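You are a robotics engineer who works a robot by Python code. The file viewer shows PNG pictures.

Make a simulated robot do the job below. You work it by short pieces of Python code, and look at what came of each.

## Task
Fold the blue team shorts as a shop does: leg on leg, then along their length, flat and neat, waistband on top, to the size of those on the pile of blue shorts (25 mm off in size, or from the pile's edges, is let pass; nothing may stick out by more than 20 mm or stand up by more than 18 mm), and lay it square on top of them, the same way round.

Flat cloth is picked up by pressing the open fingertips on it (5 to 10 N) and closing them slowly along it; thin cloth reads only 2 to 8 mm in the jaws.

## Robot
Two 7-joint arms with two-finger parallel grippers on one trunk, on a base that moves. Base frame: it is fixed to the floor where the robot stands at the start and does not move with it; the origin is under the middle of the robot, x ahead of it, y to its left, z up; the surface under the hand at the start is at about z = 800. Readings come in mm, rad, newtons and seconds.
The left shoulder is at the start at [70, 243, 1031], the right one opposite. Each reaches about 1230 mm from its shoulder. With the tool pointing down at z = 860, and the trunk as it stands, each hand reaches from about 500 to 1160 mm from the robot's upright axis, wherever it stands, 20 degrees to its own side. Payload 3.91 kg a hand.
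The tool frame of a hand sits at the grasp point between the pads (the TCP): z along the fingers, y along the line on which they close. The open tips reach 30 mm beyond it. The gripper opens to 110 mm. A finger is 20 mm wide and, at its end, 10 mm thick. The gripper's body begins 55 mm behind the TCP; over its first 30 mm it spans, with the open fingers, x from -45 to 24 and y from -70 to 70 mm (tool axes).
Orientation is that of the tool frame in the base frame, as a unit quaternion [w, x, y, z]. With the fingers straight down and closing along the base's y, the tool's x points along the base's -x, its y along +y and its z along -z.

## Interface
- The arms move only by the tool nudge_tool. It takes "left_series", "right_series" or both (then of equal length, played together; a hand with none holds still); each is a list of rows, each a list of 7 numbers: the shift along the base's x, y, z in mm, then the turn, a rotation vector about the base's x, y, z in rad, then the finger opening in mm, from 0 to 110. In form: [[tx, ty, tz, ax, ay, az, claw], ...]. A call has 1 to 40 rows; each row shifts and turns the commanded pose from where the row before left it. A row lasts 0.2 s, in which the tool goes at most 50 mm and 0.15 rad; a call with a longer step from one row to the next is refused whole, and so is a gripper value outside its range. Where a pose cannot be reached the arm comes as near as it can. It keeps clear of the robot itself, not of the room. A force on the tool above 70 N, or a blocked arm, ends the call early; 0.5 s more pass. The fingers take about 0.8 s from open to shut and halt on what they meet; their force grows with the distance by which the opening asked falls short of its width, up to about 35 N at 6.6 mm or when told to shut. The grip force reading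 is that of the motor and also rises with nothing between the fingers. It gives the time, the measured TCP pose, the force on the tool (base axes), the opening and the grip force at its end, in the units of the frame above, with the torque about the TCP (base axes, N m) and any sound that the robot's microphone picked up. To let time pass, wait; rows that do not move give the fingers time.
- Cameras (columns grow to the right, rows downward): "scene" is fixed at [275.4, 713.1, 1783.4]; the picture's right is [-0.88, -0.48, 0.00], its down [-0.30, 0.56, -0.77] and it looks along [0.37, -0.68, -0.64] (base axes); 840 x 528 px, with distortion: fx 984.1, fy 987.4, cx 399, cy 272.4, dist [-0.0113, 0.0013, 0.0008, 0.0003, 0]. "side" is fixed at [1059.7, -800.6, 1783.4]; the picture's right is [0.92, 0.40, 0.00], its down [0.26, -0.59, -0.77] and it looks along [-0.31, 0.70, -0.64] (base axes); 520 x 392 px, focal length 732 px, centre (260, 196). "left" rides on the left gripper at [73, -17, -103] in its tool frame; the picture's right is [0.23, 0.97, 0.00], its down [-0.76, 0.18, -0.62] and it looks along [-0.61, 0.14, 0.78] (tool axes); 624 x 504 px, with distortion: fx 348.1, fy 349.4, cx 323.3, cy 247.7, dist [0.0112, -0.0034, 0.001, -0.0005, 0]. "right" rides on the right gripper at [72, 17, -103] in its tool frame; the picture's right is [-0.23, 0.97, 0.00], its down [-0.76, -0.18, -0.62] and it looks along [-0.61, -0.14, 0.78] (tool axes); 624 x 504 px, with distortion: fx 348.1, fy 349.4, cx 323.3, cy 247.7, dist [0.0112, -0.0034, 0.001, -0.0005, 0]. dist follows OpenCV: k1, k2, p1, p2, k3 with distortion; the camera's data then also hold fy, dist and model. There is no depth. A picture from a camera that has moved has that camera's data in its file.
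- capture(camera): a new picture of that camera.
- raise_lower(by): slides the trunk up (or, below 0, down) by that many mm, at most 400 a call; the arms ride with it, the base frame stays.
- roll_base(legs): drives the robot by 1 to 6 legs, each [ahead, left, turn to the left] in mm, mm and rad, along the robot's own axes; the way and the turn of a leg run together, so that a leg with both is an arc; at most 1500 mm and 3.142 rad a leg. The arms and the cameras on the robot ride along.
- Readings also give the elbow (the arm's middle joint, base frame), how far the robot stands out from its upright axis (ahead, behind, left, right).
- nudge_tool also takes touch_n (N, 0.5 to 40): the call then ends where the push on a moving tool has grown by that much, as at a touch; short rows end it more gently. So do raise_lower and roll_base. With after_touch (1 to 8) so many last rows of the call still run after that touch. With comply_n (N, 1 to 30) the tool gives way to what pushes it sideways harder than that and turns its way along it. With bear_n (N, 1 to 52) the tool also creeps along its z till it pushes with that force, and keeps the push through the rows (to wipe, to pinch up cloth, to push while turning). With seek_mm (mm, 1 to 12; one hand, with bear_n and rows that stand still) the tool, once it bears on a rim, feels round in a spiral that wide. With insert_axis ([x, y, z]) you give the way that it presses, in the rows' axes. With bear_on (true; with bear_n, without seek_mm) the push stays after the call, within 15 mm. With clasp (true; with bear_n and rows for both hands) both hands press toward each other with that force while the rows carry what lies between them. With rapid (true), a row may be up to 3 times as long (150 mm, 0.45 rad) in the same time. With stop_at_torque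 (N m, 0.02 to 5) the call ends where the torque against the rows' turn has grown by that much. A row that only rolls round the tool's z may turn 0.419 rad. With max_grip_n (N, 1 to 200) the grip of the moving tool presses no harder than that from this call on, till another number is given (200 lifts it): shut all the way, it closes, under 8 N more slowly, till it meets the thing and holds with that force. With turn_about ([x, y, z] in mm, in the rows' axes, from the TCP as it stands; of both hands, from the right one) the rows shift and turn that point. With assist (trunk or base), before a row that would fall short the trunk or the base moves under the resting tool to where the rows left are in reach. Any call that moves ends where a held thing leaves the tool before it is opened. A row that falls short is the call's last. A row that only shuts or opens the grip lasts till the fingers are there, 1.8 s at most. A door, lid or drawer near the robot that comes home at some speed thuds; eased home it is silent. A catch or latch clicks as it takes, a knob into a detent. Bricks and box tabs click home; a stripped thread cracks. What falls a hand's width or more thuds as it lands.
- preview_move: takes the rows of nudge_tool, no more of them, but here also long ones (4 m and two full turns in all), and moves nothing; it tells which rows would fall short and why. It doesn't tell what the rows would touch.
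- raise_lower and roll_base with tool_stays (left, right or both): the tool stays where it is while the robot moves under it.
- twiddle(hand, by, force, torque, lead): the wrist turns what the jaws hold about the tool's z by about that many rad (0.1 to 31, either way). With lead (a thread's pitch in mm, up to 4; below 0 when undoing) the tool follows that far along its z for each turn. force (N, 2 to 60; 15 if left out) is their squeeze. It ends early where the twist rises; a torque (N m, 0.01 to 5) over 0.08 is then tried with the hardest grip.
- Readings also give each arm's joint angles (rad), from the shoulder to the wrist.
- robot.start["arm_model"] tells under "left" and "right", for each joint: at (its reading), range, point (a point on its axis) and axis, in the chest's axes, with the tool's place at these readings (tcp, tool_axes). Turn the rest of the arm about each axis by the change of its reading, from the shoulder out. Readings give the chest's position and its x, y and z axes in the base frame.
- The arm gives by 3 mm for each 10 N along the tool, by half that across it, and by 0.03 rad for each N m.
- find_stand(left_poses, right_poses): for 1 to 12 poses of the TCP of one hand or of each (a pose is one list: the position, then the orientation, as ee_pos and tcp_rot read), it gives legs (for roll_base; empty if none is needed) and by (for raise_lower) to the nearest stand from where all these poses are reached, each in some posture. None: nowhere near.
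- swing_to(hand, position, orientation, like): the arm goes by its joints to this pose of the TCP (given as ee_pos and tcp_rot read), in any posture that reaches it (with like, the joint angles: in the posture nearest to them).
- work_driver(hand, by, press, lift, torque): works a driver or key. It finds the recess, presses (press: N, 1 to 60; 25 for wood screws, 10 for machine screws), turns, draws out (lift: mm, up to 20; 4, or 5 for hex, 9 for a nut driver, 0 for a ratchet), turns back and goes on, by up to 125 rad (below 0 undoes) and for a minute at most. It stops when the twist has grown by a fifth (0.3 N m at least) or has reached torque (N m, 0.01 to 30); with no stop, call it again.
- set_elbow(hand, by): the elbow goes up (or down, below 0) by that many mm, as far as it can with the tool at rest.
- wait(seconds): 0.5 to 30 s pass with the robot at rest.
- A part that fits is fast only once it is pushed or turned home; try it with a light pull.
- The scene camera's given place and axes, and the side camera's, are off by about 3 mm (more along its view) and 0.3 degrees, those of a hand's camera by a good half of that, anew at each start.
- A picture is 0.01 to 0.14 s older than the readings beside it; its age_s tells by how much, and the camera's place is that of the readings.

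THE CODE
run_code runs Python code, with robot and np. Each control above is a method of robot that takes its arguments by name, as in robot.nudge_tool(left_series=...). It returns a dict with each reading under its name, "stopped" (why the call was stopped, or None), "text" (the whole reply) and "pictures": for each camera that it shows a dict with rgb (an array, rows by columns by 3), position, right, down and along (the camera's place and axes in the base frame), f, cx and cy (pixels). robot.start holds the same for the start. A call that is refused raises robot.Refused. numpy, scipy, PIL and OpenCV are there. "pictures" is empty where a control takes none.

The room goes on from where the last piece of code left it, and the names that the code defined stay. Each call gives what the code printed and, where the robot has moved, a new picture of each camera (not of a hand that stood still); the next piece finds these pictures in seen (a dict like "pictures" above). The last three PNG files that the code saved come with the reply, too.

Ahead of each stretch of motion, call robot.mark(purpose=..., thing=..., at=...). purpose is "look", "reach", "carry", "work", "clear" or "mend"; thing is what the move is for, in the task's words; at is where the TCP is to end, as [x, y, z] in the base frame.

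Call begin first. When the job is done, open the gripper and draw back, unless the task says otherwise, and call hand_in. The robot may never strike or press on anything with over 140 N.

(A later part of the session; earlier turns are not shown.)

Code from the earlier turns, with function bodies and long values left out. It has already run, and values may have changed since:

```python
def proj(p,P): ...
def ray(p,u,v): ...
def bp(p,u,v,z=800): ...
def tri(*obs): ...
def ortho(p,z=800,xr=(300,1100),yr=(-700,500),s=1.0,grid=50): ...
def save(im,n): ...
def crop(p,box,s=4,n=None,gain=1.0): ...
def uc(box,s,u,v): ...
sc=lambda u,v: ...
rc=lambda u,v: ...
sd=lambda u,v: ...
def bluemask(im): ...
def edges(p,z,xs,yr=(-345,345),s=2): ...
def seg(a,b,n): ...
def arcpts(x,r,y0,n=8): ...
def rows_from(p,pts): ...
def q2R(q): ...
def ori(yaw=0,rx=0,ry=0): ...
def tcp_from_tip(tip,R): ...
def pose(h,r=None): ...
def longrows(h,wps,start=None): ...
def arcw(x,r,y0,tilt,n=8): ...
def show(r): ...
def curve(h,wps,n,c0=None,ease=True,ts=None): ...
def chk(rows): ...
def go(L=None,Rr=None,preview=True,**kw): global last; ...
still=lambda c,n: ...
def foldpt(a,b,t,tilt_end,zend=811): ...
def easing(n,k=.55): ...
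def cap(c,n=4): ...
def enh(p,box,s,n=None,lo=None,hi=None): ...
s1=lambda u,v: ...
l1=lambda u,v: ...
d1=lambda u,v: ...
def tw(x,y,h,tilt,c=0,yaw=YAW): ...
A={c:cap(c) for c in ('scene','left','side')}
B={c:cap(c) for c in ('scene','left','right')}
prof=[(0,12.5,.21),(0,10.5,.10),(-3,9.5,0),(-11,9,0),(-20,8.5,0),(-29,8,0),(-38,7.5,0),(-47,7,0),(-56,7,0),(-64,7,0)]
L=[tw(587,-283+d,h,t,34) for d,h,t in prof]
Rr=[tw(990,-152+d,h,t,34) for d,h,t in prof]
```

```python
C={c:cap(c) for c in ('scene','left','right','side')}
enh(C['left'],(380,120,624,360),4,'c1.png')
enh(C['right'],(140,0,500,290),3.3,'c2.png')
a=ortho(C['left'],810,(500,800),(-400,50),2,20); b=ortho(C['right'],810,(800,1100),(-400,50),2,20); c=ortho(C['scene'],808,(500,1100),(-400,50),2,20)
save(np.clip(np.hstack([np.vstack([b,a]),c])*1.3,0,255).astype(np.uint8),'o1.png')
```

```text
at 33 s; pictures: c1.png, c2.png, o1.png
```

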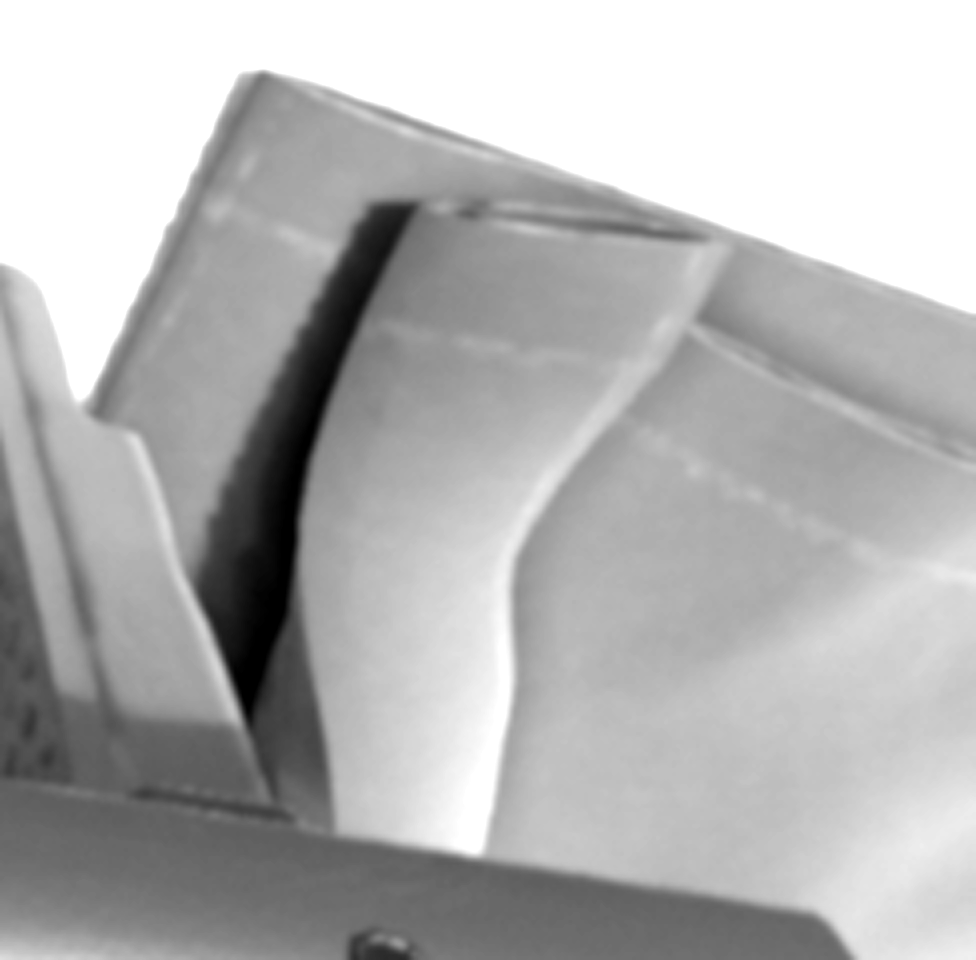

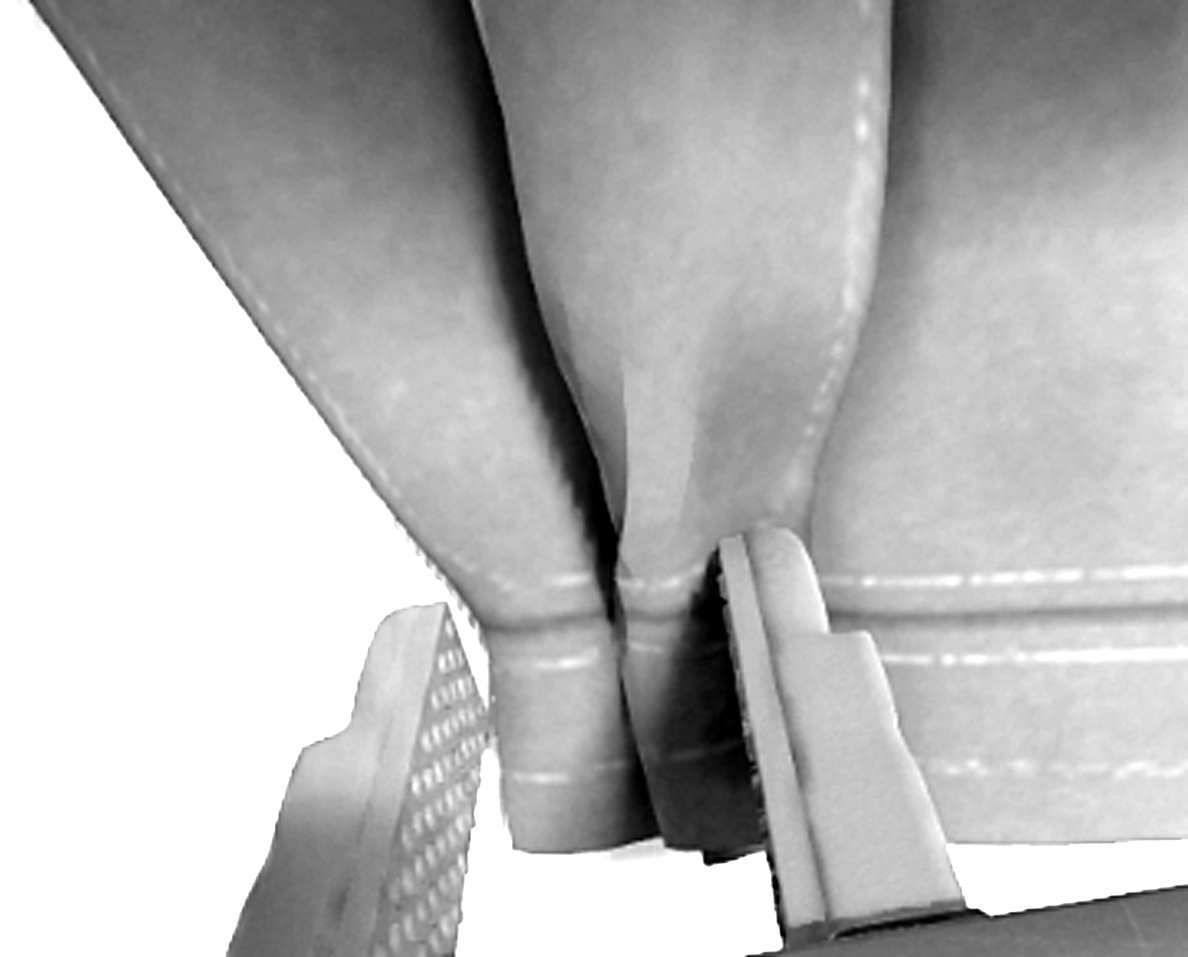

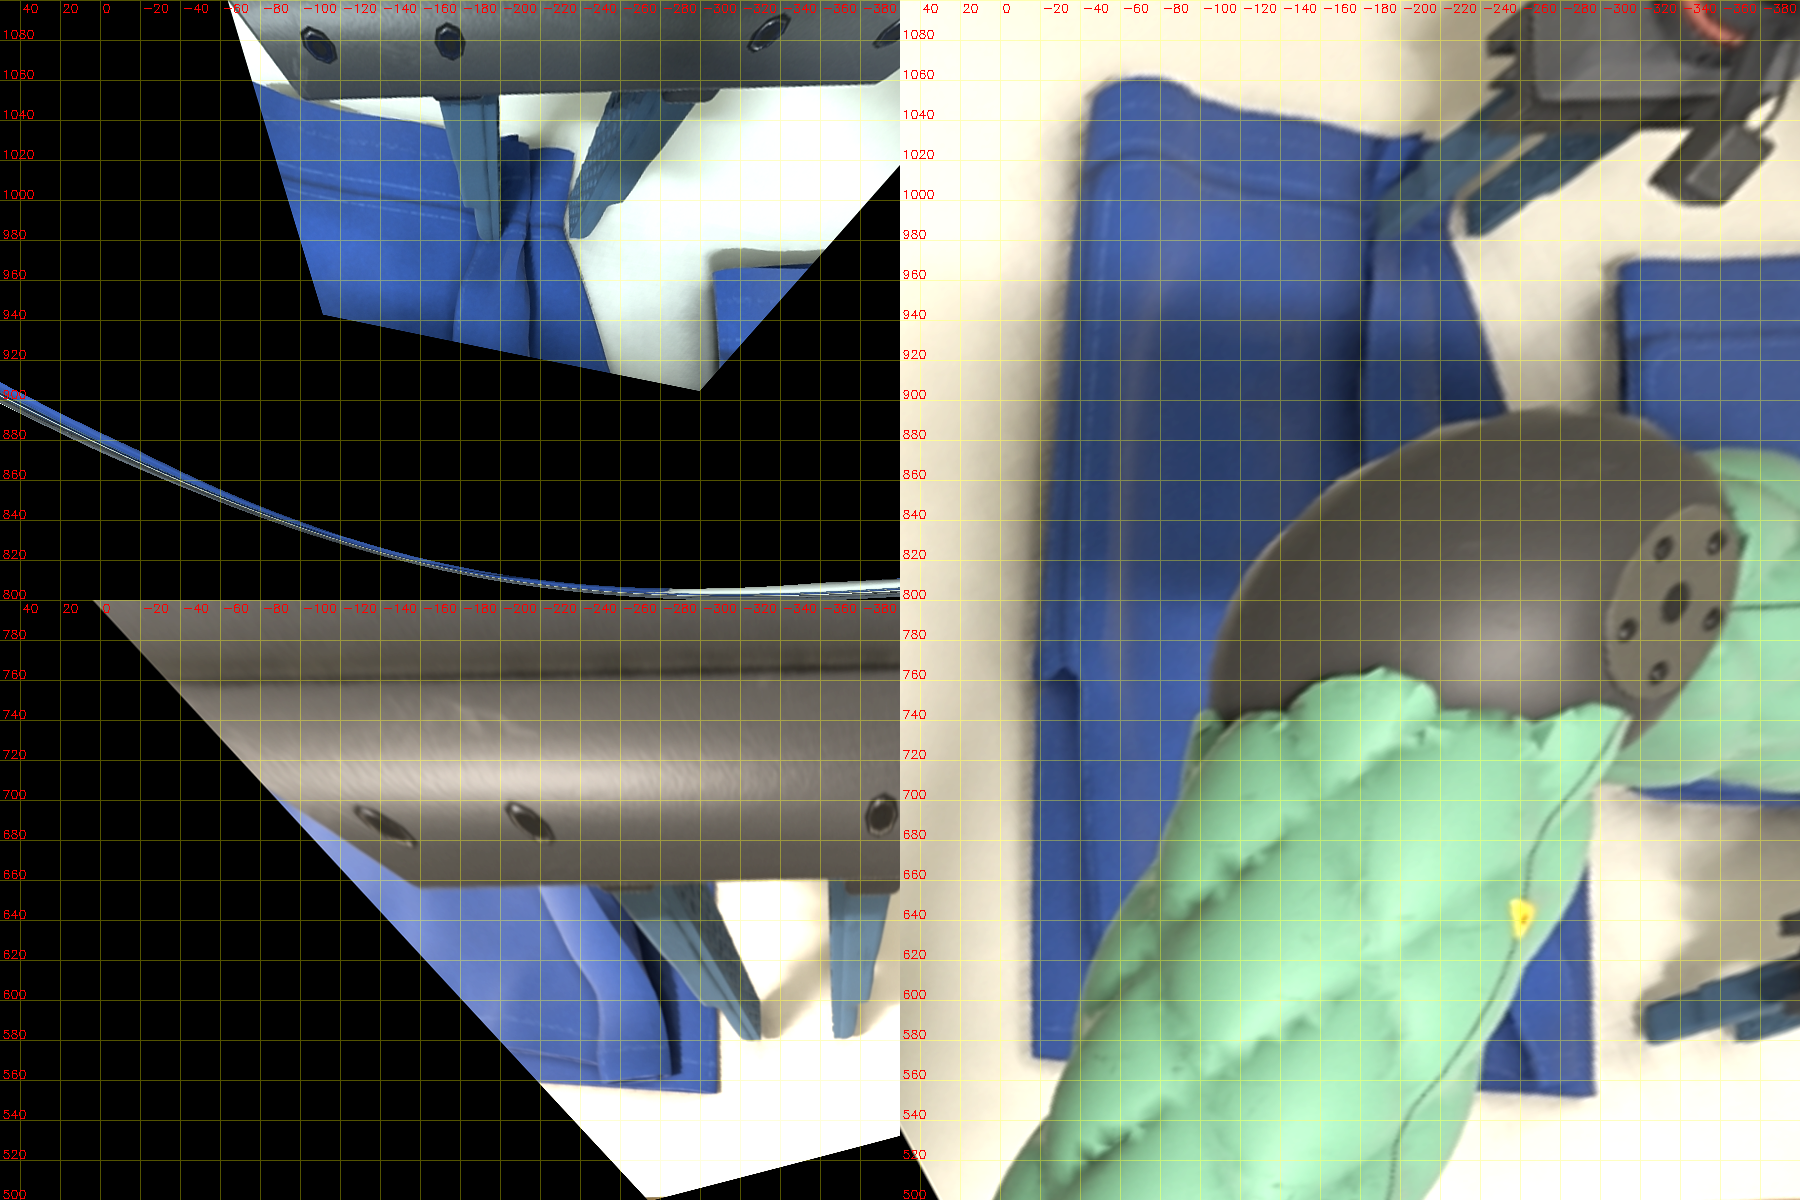

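```python
robot.mark(purpose='mend',thing='blue team shorts: unroll the folded-back outer edge',at=[670,-190,865])
Y2=0.12
L=curve('left',[tw(595,-340,30,0,30),tw(635,-265,48,0,14,.08),tw(670,-190,36,0,4,Y2)],9,c0=34,ts=[0,.22,.6,1])
Rr=curve('right',[tw(989,-215,30,0,30),tw(950,-185,45,0,14,.08),tw(910,-153,36,0,4,Y2)],9,c0=34,ts=[0,.25,.62,1])
r=go(L,Rr)
```

```text
{'left_series': (np.float64(37.7), np.float64(0.02)), 'right_series': (np.float64(24.5), np.float64(0.02))}
left [670.4, -189.2, 869.4] [-0.006  0.002  0.116] F [0.4, 0.1, -0.1] w 9.2 g 0.1
right [909.6, -153.9, 868.9] [0.    0.006 0.114] F [0.1, -0.1, -0.1] w 9.5 g 0.0
t 35.3 stopped None base [3.0, 0.7, -0.0] chest [11.6, -2.3, 1029.9]
at 35 s; pictures: scene, right, left, side
```

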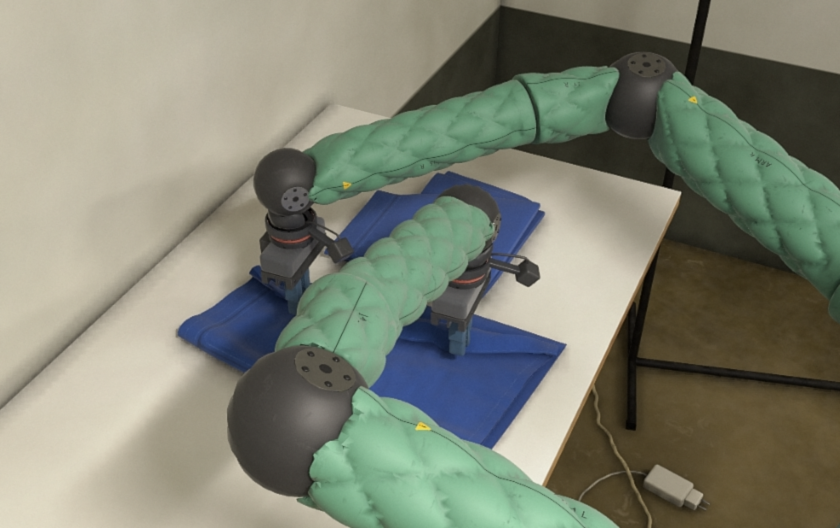

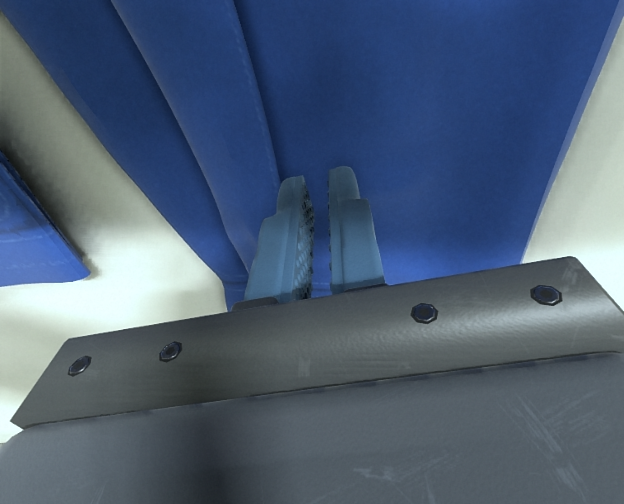

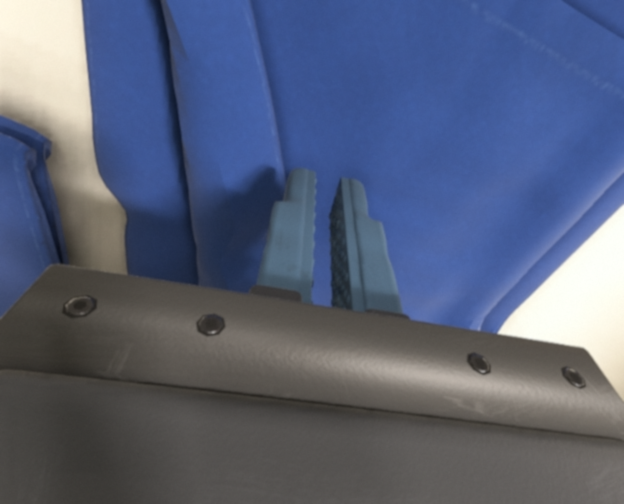

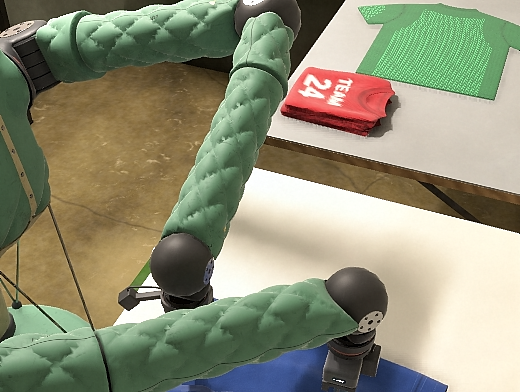

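```python
D={c:cap(c) for c in ('scene','left','right')}
a=ortho(D['left'],812,(540,800),(-360,-60),2.2,20); b=ortho(D['right'],812,(800,1060),(-360,-60),2.2,20); c=ortho(D['scene'],812,(540,1060),(-360,-60),2.2,20)
ab=np.vstack([b,a]); n=min(len(ab),len(c))
save(np.clip(np.hstack([ab[:n],c[:n]])*1.5,0,255).astype(np.uint8),'o1.png')
enh(D['scene'],(380,290,580,400),6,'c1.png')
```

```text
at 35 s; pictures: o1.png, c1.png
```

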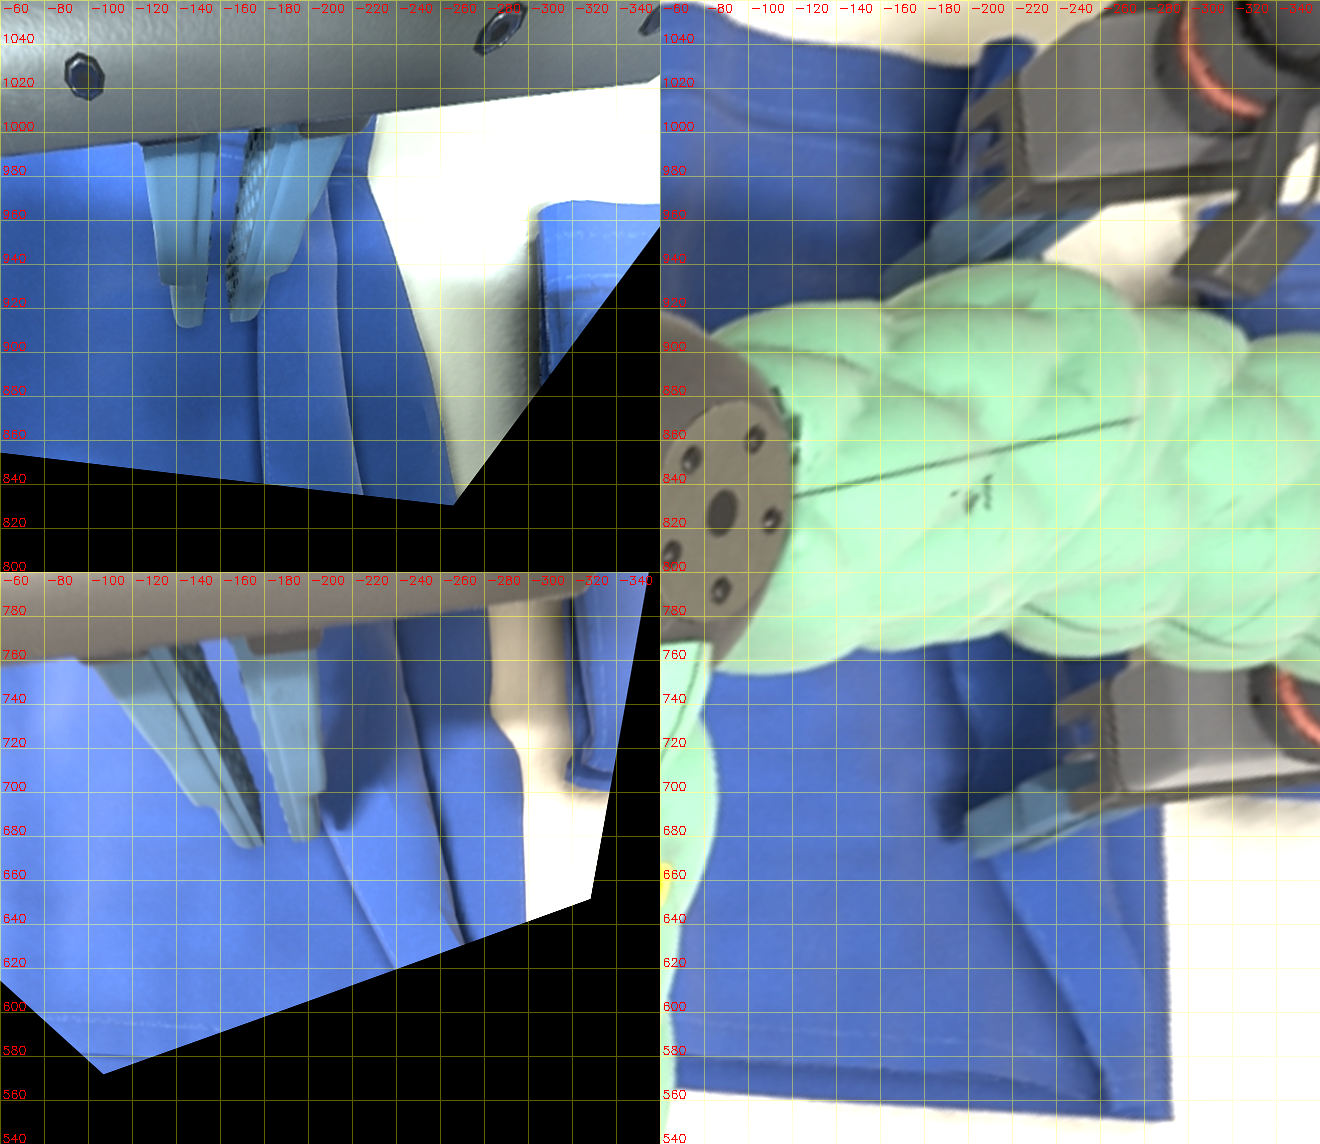

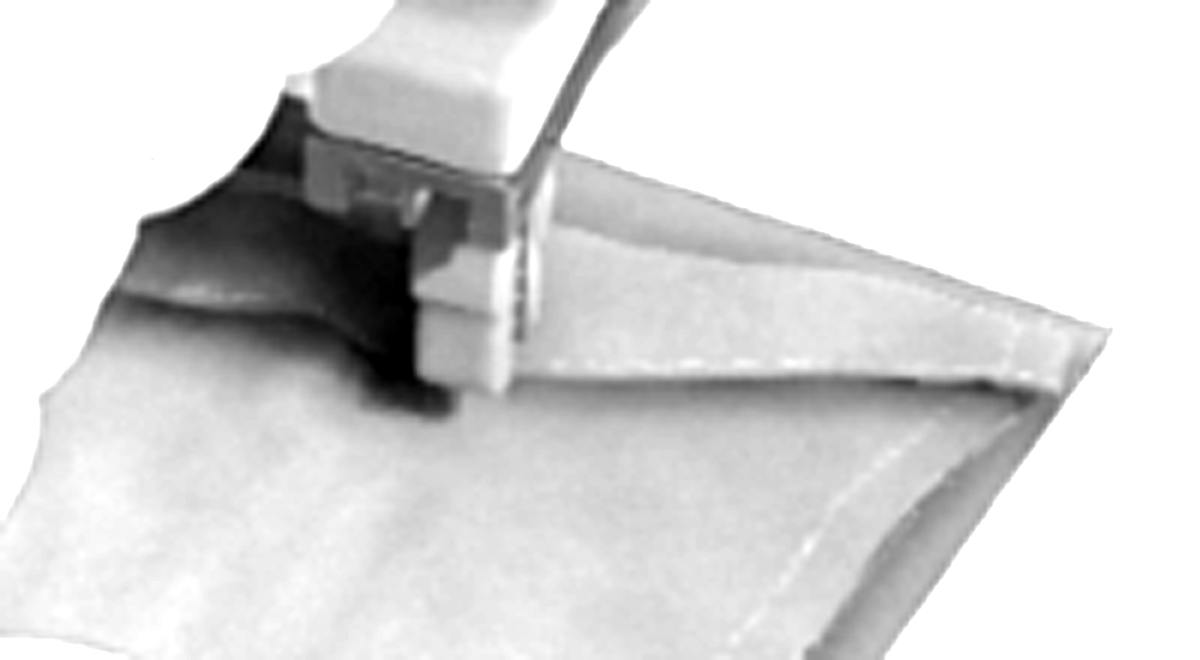

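```python
robot.mark(purpose='mend',thing='blue team shorts: unroll the folded-back outer edge',at=[666,-240,837])
TI=-0.035
L=curve('left',[tw(660,-191,7,TI,10,Y2)],3,c0=10); Rr=curve('right',[tw(910,-156,7,TI,10,Y2)],3,c0=10)
r=go(L,Rr)
last=robot.nudge_tool(left_series=still(10,4),right_series=still(10,4),bear_n=3); show(last)
```

```text
{'left_series': (np.float64(12.9), np.float64(0.012)), 'right_series': (np.float64(12.0), np.float64(0.015))}
left [660.3, -189.9, 839.9] [-0.032  0.002  0.126] F [0.3, 0.2, -0.2] w 9.2 g 0.1
right [910.4, -154.1, 840.3] [-0.036  0.     0.122] F [0.2, 0.0, 0.0] w 9.5 g 0.0
t 36.4 stopped None base [3.0, 0.7, -0.0] chest [11.8, -2.2, 1029.8]
left [660.4, -190.5, 836.1] [-0.032  0.002  0.126] F [0.1, 0.2, 1.3] w 9.2 g 0.0
right [910.1, -154.8, 835.2] [-0.036  0.     0.122] F [0.4, 0.3, 1.5] w 9.6 g 0.1
t 37.5 stopped None base [3.0, 0.7, -0.0] chest [11.5, -2.1, 1029.9]
at 38 s; pictures: scene, right, left, side
```

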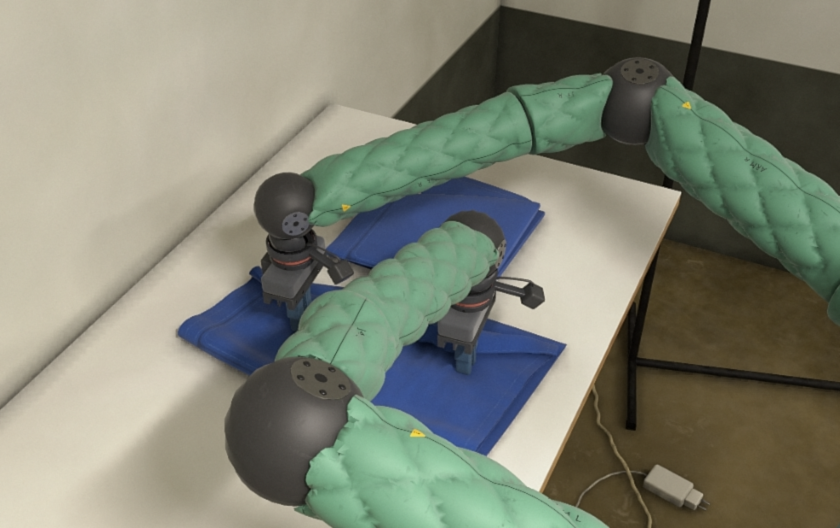

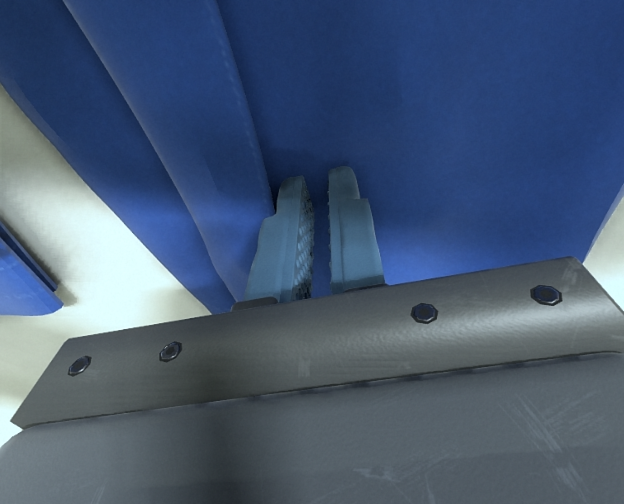

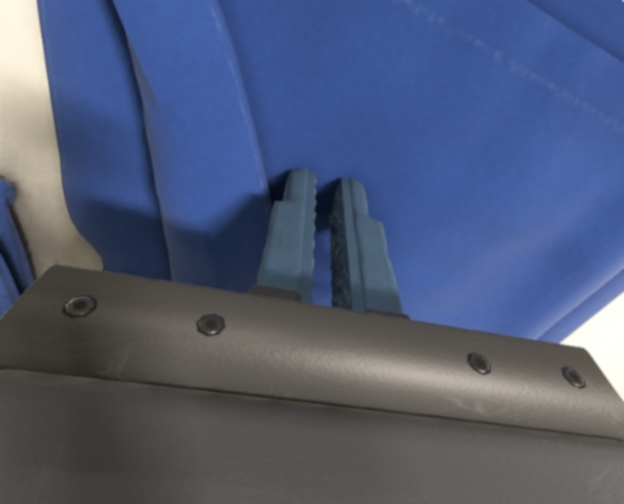

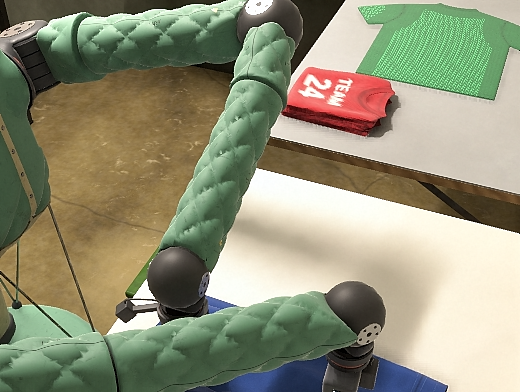

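```python
def spread(w0,w1,n,yaw=Y2,ti=TI):
    d=ori(yaw,ti).apply([0,1,0]); dw=(w1-w0)/n
    return [[*map(float,-d*dw/2),0,0,0,float(w0+dw*(i+1))] for i in range(n)]
rows=spread(10,60,5)
last=robot.nudge_tool(left_series=rows,right_series=rows,bear_n=3); show(last)
```

```text
left [663.0, -215.0, 835.7] [-0.028  0.004  0.126] F [0.1, 1.2, 2.8] w 60.2 g 0.9
right [913.5, -179.1, 835.4] [-0.03   0.     0.122] F [-0.2, 1.0, 2.6] w 60.4 g 0.6
t 38.9 stopped None base [3.0, 0.7, -0.0] chest [11.1, -2.5, 1029.8]
at 39 s; pictures: scene, right, left, side
```

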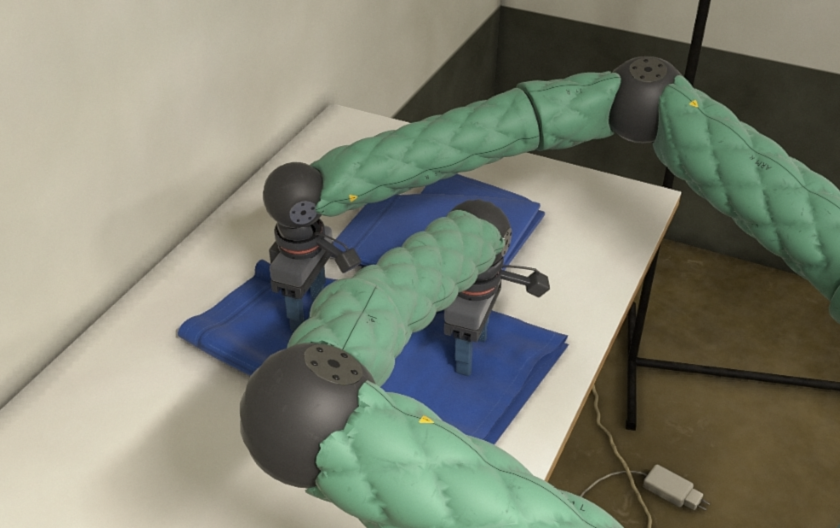

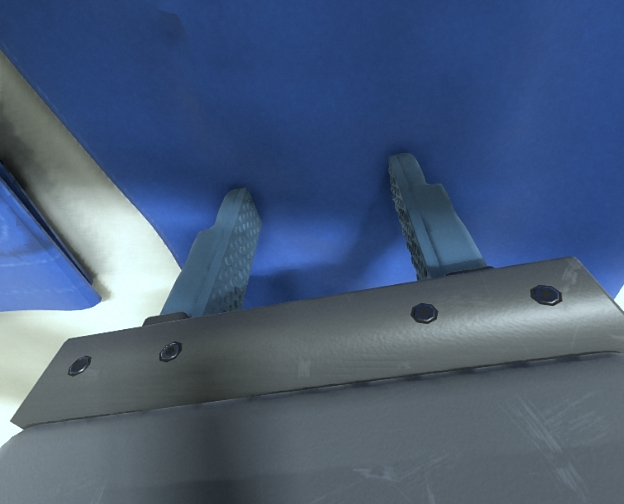

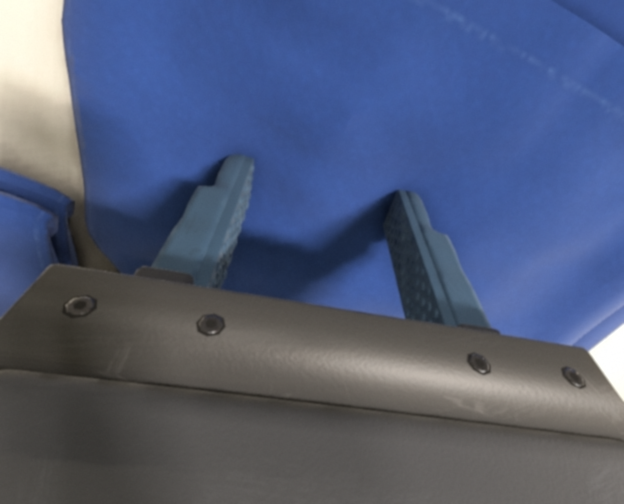

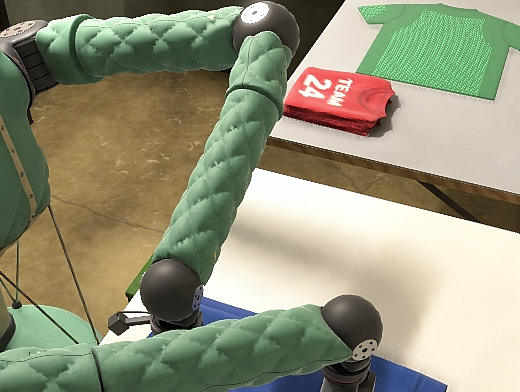

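```python
E={c:cap(c) for c in ('scene','side')}
enh(E['scene'],(440,290,590,400),7,'c1.png')
enh(E['scene'],(170,240,340,370),7,'c2.png')
enh(E['side'],(160,280,470,392),4,'c3.png')
```

```text
at 39 s; pictures: c1.png, c2.png, c3.png
```

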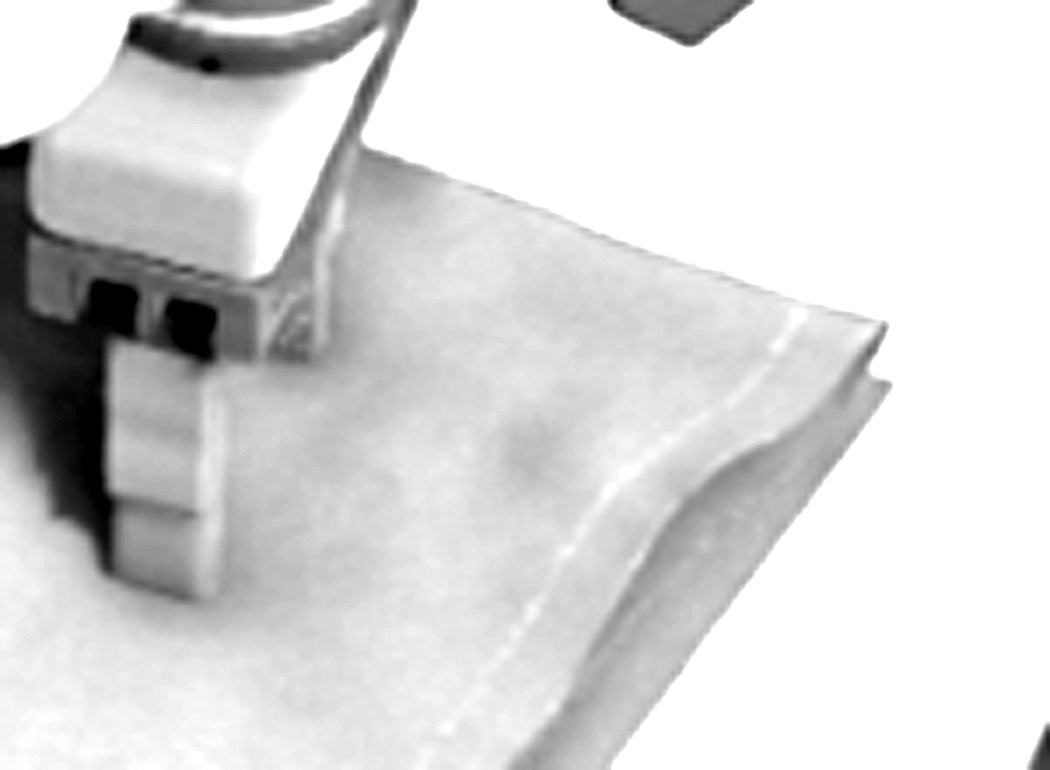

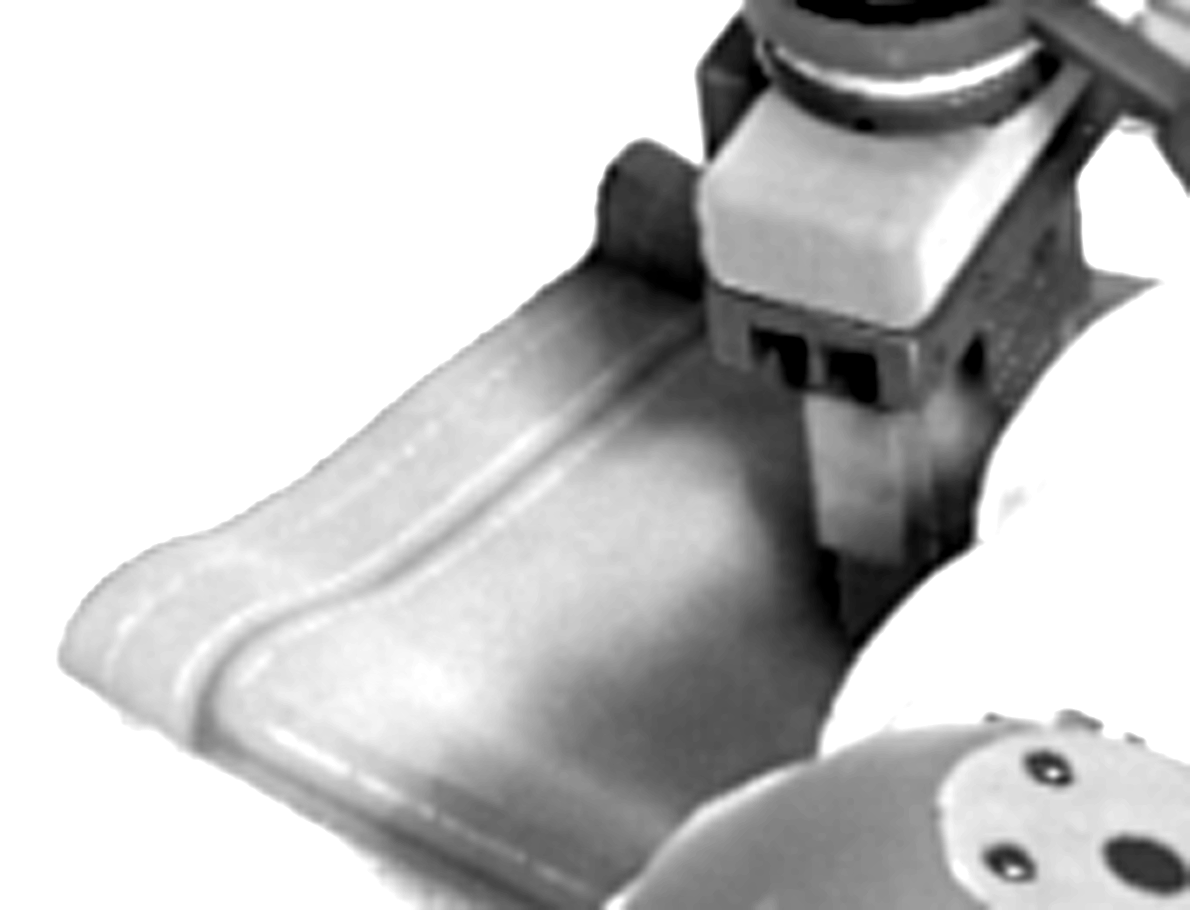

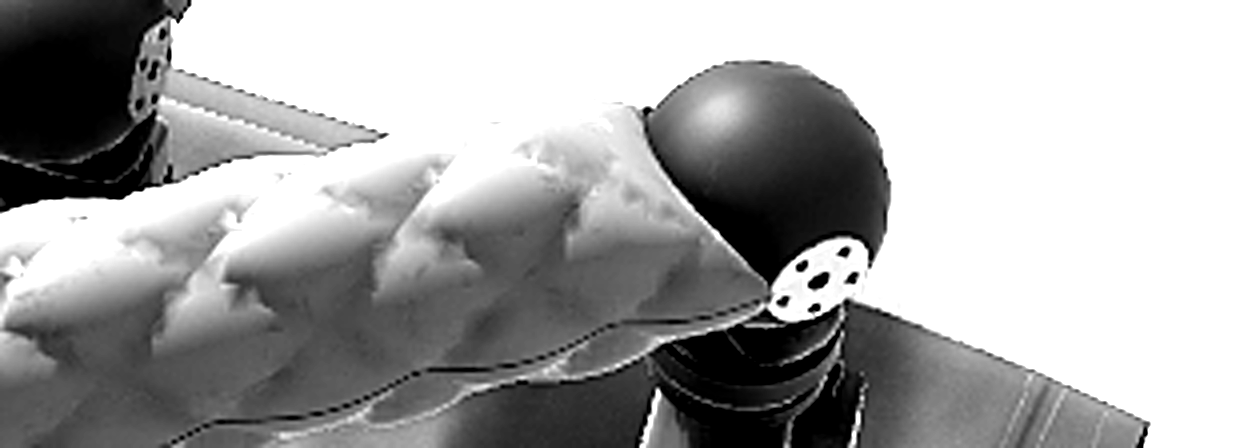

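```python
robot.mark(purpose='mend',thing='blue team shorts: flatten the waistband corner',at=[1010,-178,865])
Rr=curve('right',[tw(918,-177,22,TI,56,.1),tw(965,-172,40,TI,30,0),tw(1008,-176,34,TI,10,-.12)],7,c0=60,ts=[0,.22,.62,1])
r=go(None,Rr)
F={c:cap(c) for c in ('scene','right')}
enh(F['right'],(180,60,500,300),4,'c1.png')
enh(F['scene'],(170,230,340,370),7,'c2.png')
```

```text
{'right_series': (np.float64(26.4), np.float64(0.052))}
left [663.2, -215.0, 835.8] [-0.028  0.004  0.126] F [-0.7, 0.5, 2.5] w 60.1 g 0.3
right [1008.2, -175.4, 866.5] [-0.046  0.004 -0.122] F [0.0, 0.0, -0.1] w 10.6 g 0.0
t 41.1 stopped None base [3.0, 0.7, -0.0] chest [12.2, -1.8, 1029.8]
at 41 s; pictures: scene, right, side, c1.png, c2.png
```

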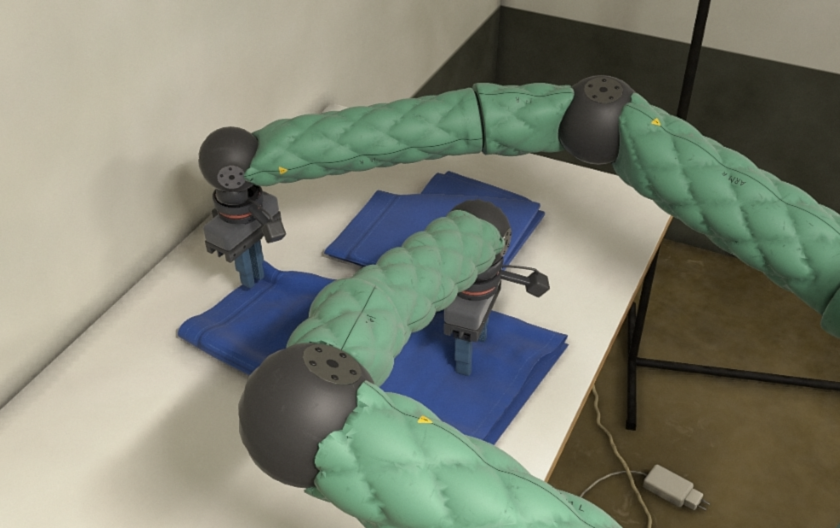

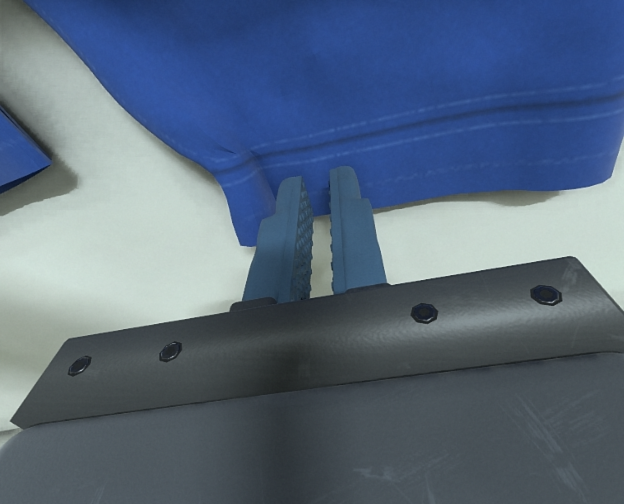

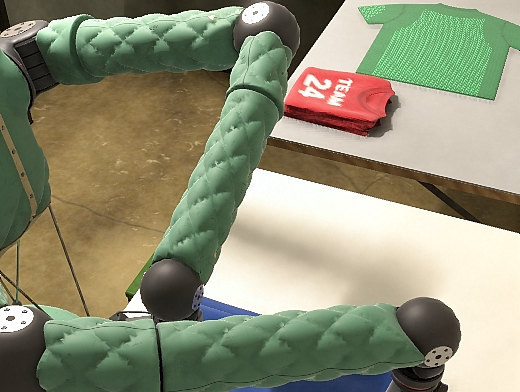

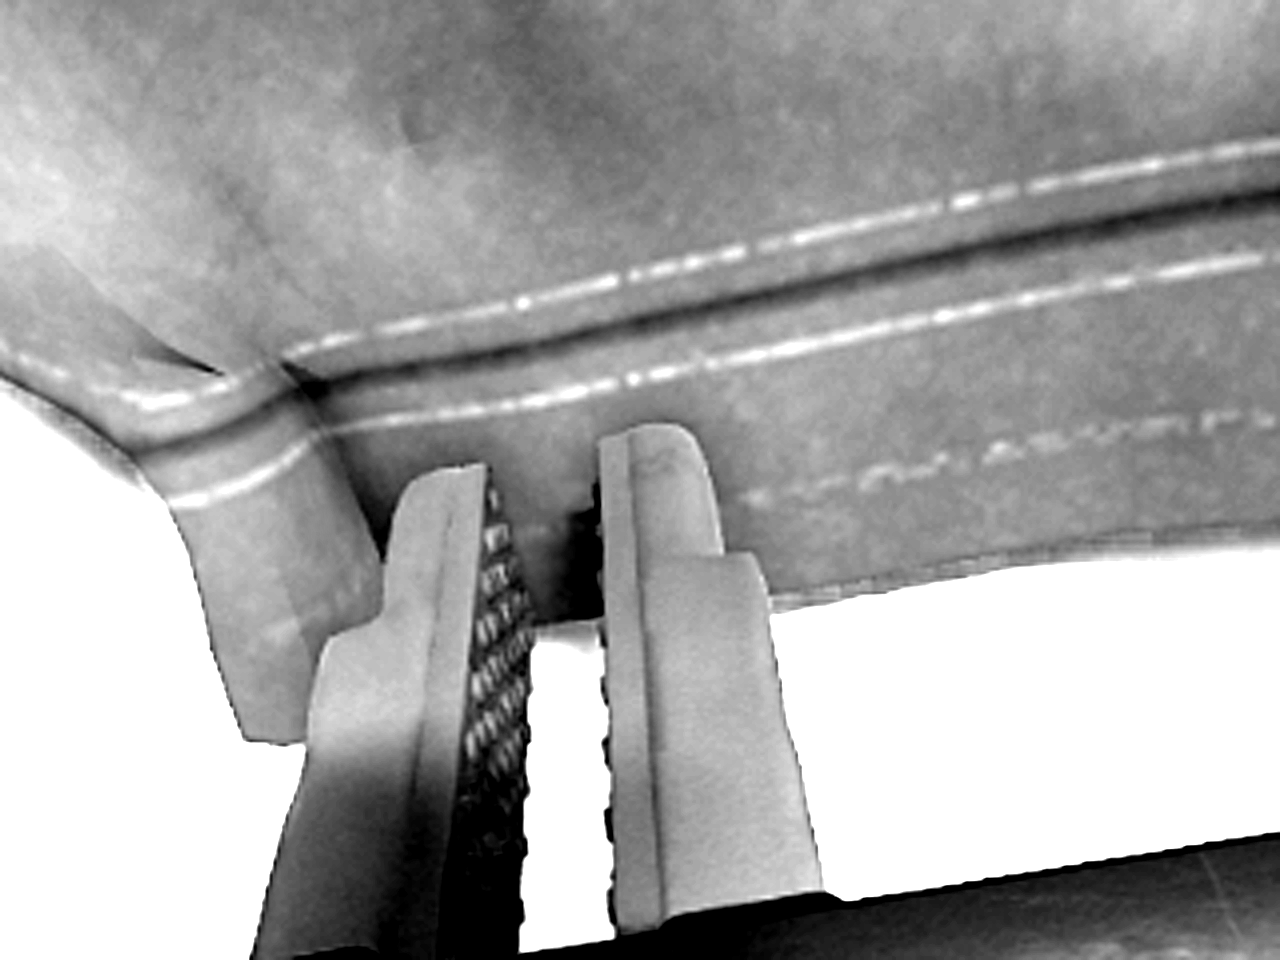

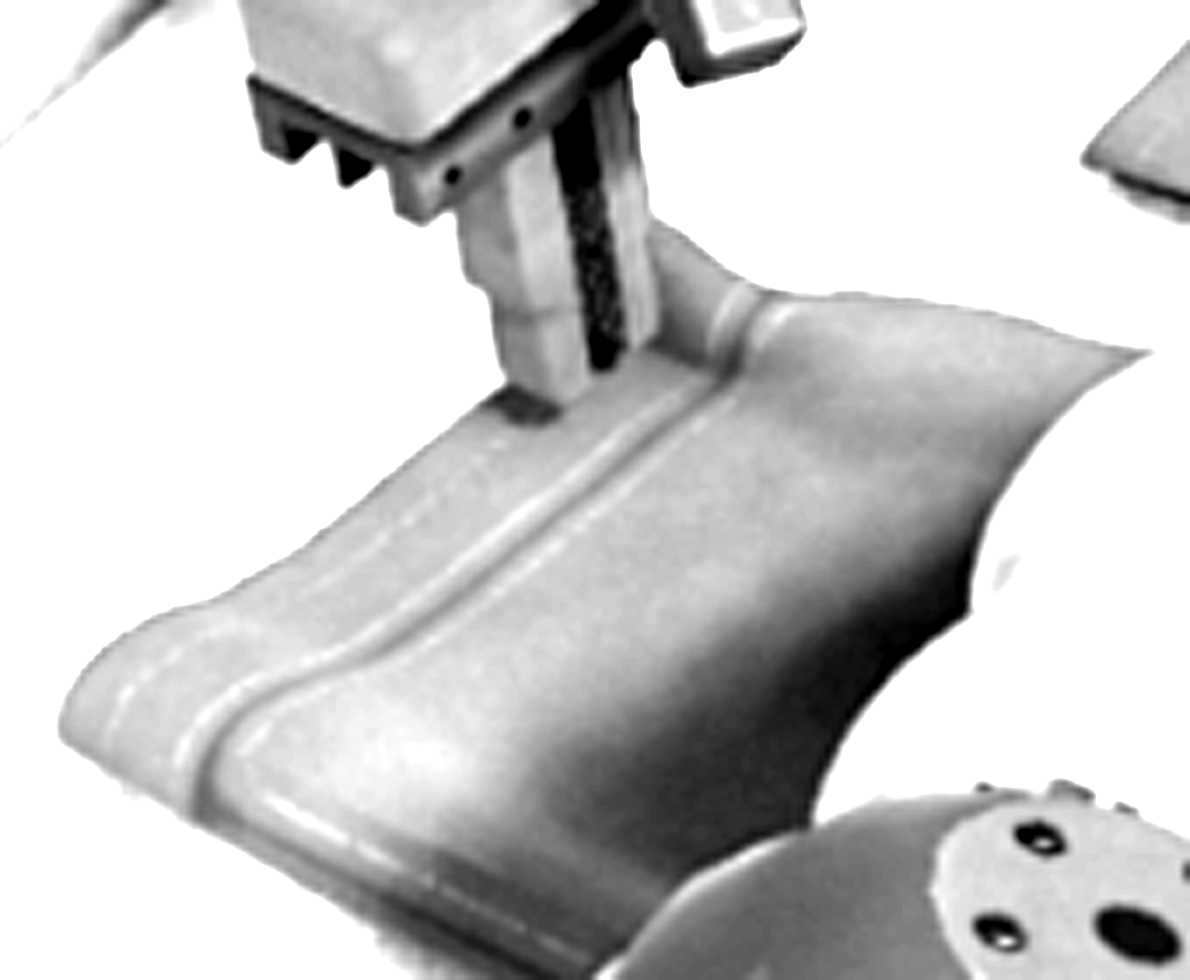

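```python
s2=lambda u,v:(F['scene'],*uc((170,230),7,u,v)); r2=lambda u,v:(F['right'],*uc((180,60),4,u,v))
print('kink',tri(s2(722,380),r2(318,388)))
print('seam end',tri(s2(772,293),r2(135,458)))
print('corner',tri((E['scene'],*uc((170,240),7,640,140)),r2(243,738)))
print('spine top',tri(s2(150,618),(F['right'],545,191)))
```

```text
kink (array([ 994.25846378, -205.96048249,  809.59417297]), [array([ 0.2, -0.1]), array([0.3, 0.2])])
seam end (array([ 991.43977972, -224.81926981,  822.00417526]), [array([ 0.8, -0.2]), array([2.5, 0.9])])
corner (array([1032.56831122, -233.39707948,  822.65970653]), [array([0.7, 0.2]), array([1.2, 1.4])])
spine top (array([1052.84251705,  -79.99006695,  815.12105258]), [array([-0.2, -0.3]), array([-0.3, -1. ])])
at 41 s; pictures: none, as the robot has not moved
```

```python
robot.mark(purpose='mend',thing='blue team shorts: flatten the waistband corner',at=[1008,-203,837])
Rr=curve('right',[tw(1011,-185,6,-.015,10,-.12)],3,c0=10)
r=go(None,Rr)
rows=still(10,3)+spread(10,44,5,-.12,-.015)+still(44,2)
last=robot.nudge_tool(right_series=rows,bear_n=4); show(last)
```

```text
{'right_series': (np.float64(12.1), np.float64(0.013))}
left [663.1, -215.0, 835.9] [-0.028  0.004  0.126] F [-0.2, 0.4, 1.9] w 60.1 g 0.2
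right [1010.6, -184.9, 838.8] [-0.01  -0.004 -0.12 ] F [0.1, 0.3, 0.9] w 10.6 g 0.0
t 42.2 stopped None base [3.0, 0.7, -0.0] chest [11.9, -2.3, 1030.7]
left [663.1, -215.0, 835.9] [-0.028  0.004  0.126] F [0.0, 0.3, 1.8] w 60.1 g 0.1
right [1008.7, -201.4, 836.7] [-0.008 -0.004 -0.12 ] F [-0.3, 1.8, 4.1] w 43.4 g 0.1
t 44.7 stopped None base [3.0, 0.7, -0.0] chest [11.5, -2.1, 1030.6]
at 45 s; pictures: scene, right, side
```

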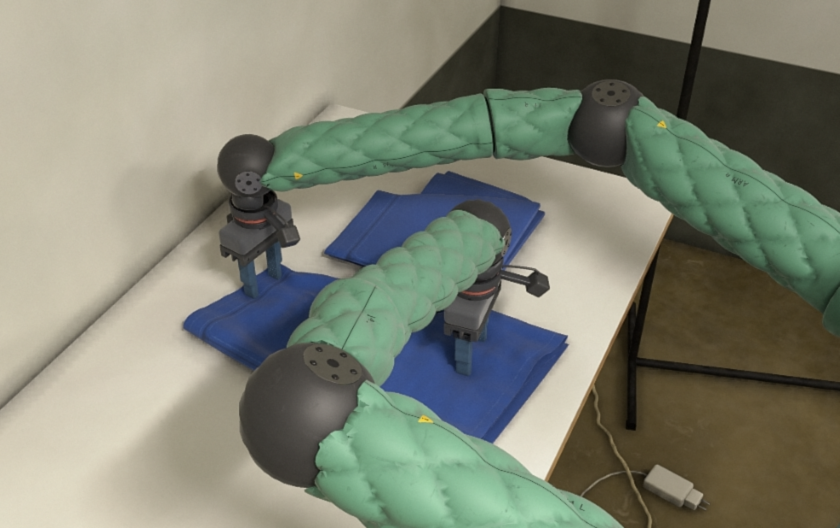

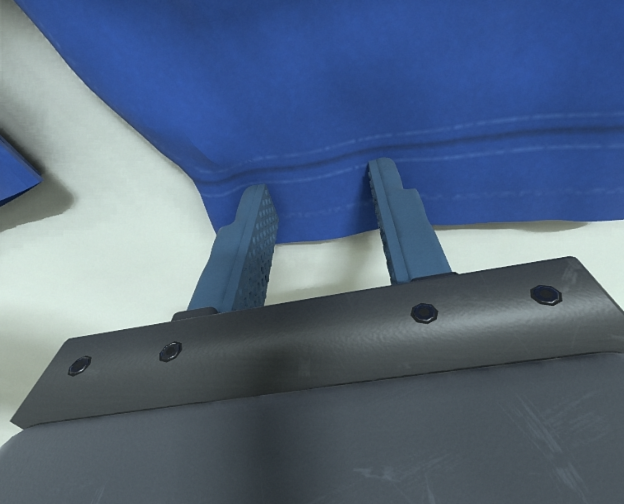

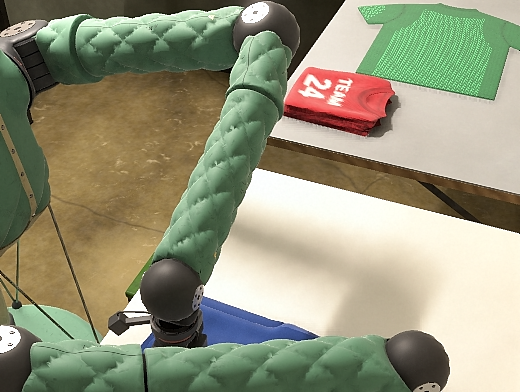

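```python
G0=cap('scene')
YB=-np.pi/2-0.11
def tw2(x,y,z,yaw,c,lean=0):
    R=ori(yaw,0,-lean); return (tcp_from_tip([x,y,z],R),R,c)
robot.mark(purpose='reach',thing='blue team shorts, at the cross-fold line',at=[775,-60,950])
L=curve('left',[tw2(665,-212,835,.1,60),tw2(715,-130,900,-.8,58),tw2(780,-60,920,YB,56)],20,c0=60,ts=[0,.14,.56,1])
Rr=curve('right',[tw2(1006,-203,838,-.14,44),tw2(900,-270,900,-.9,50),tw2(765,-262,920,YB,56)],20,c0=44,ts=[0,.14,.56,1])
r=go(L,Rr)
```

```text
{'left_series': (np.float64(20.6), np.float64(0.136)), 'right_series': (np.float64(25.9), np.float64(0.115))}
left [780.2, -60.7, 949.1] [-0.007  0.005 -1.687] F [0.2, 0.0, 0.1] w 57.1 g 0.0
right [764.7, -262.1, 948.7] [-0.007 -0.002 -1.678] F [0.0, -0.1, -0.1] w 55.6 g 0.0
t 49.1 stopped None base [3.0, 0.7, -0.0] chest [10.9, -2.2, 1030.0]
at 49 s; pictures: scene, right, left, side
```

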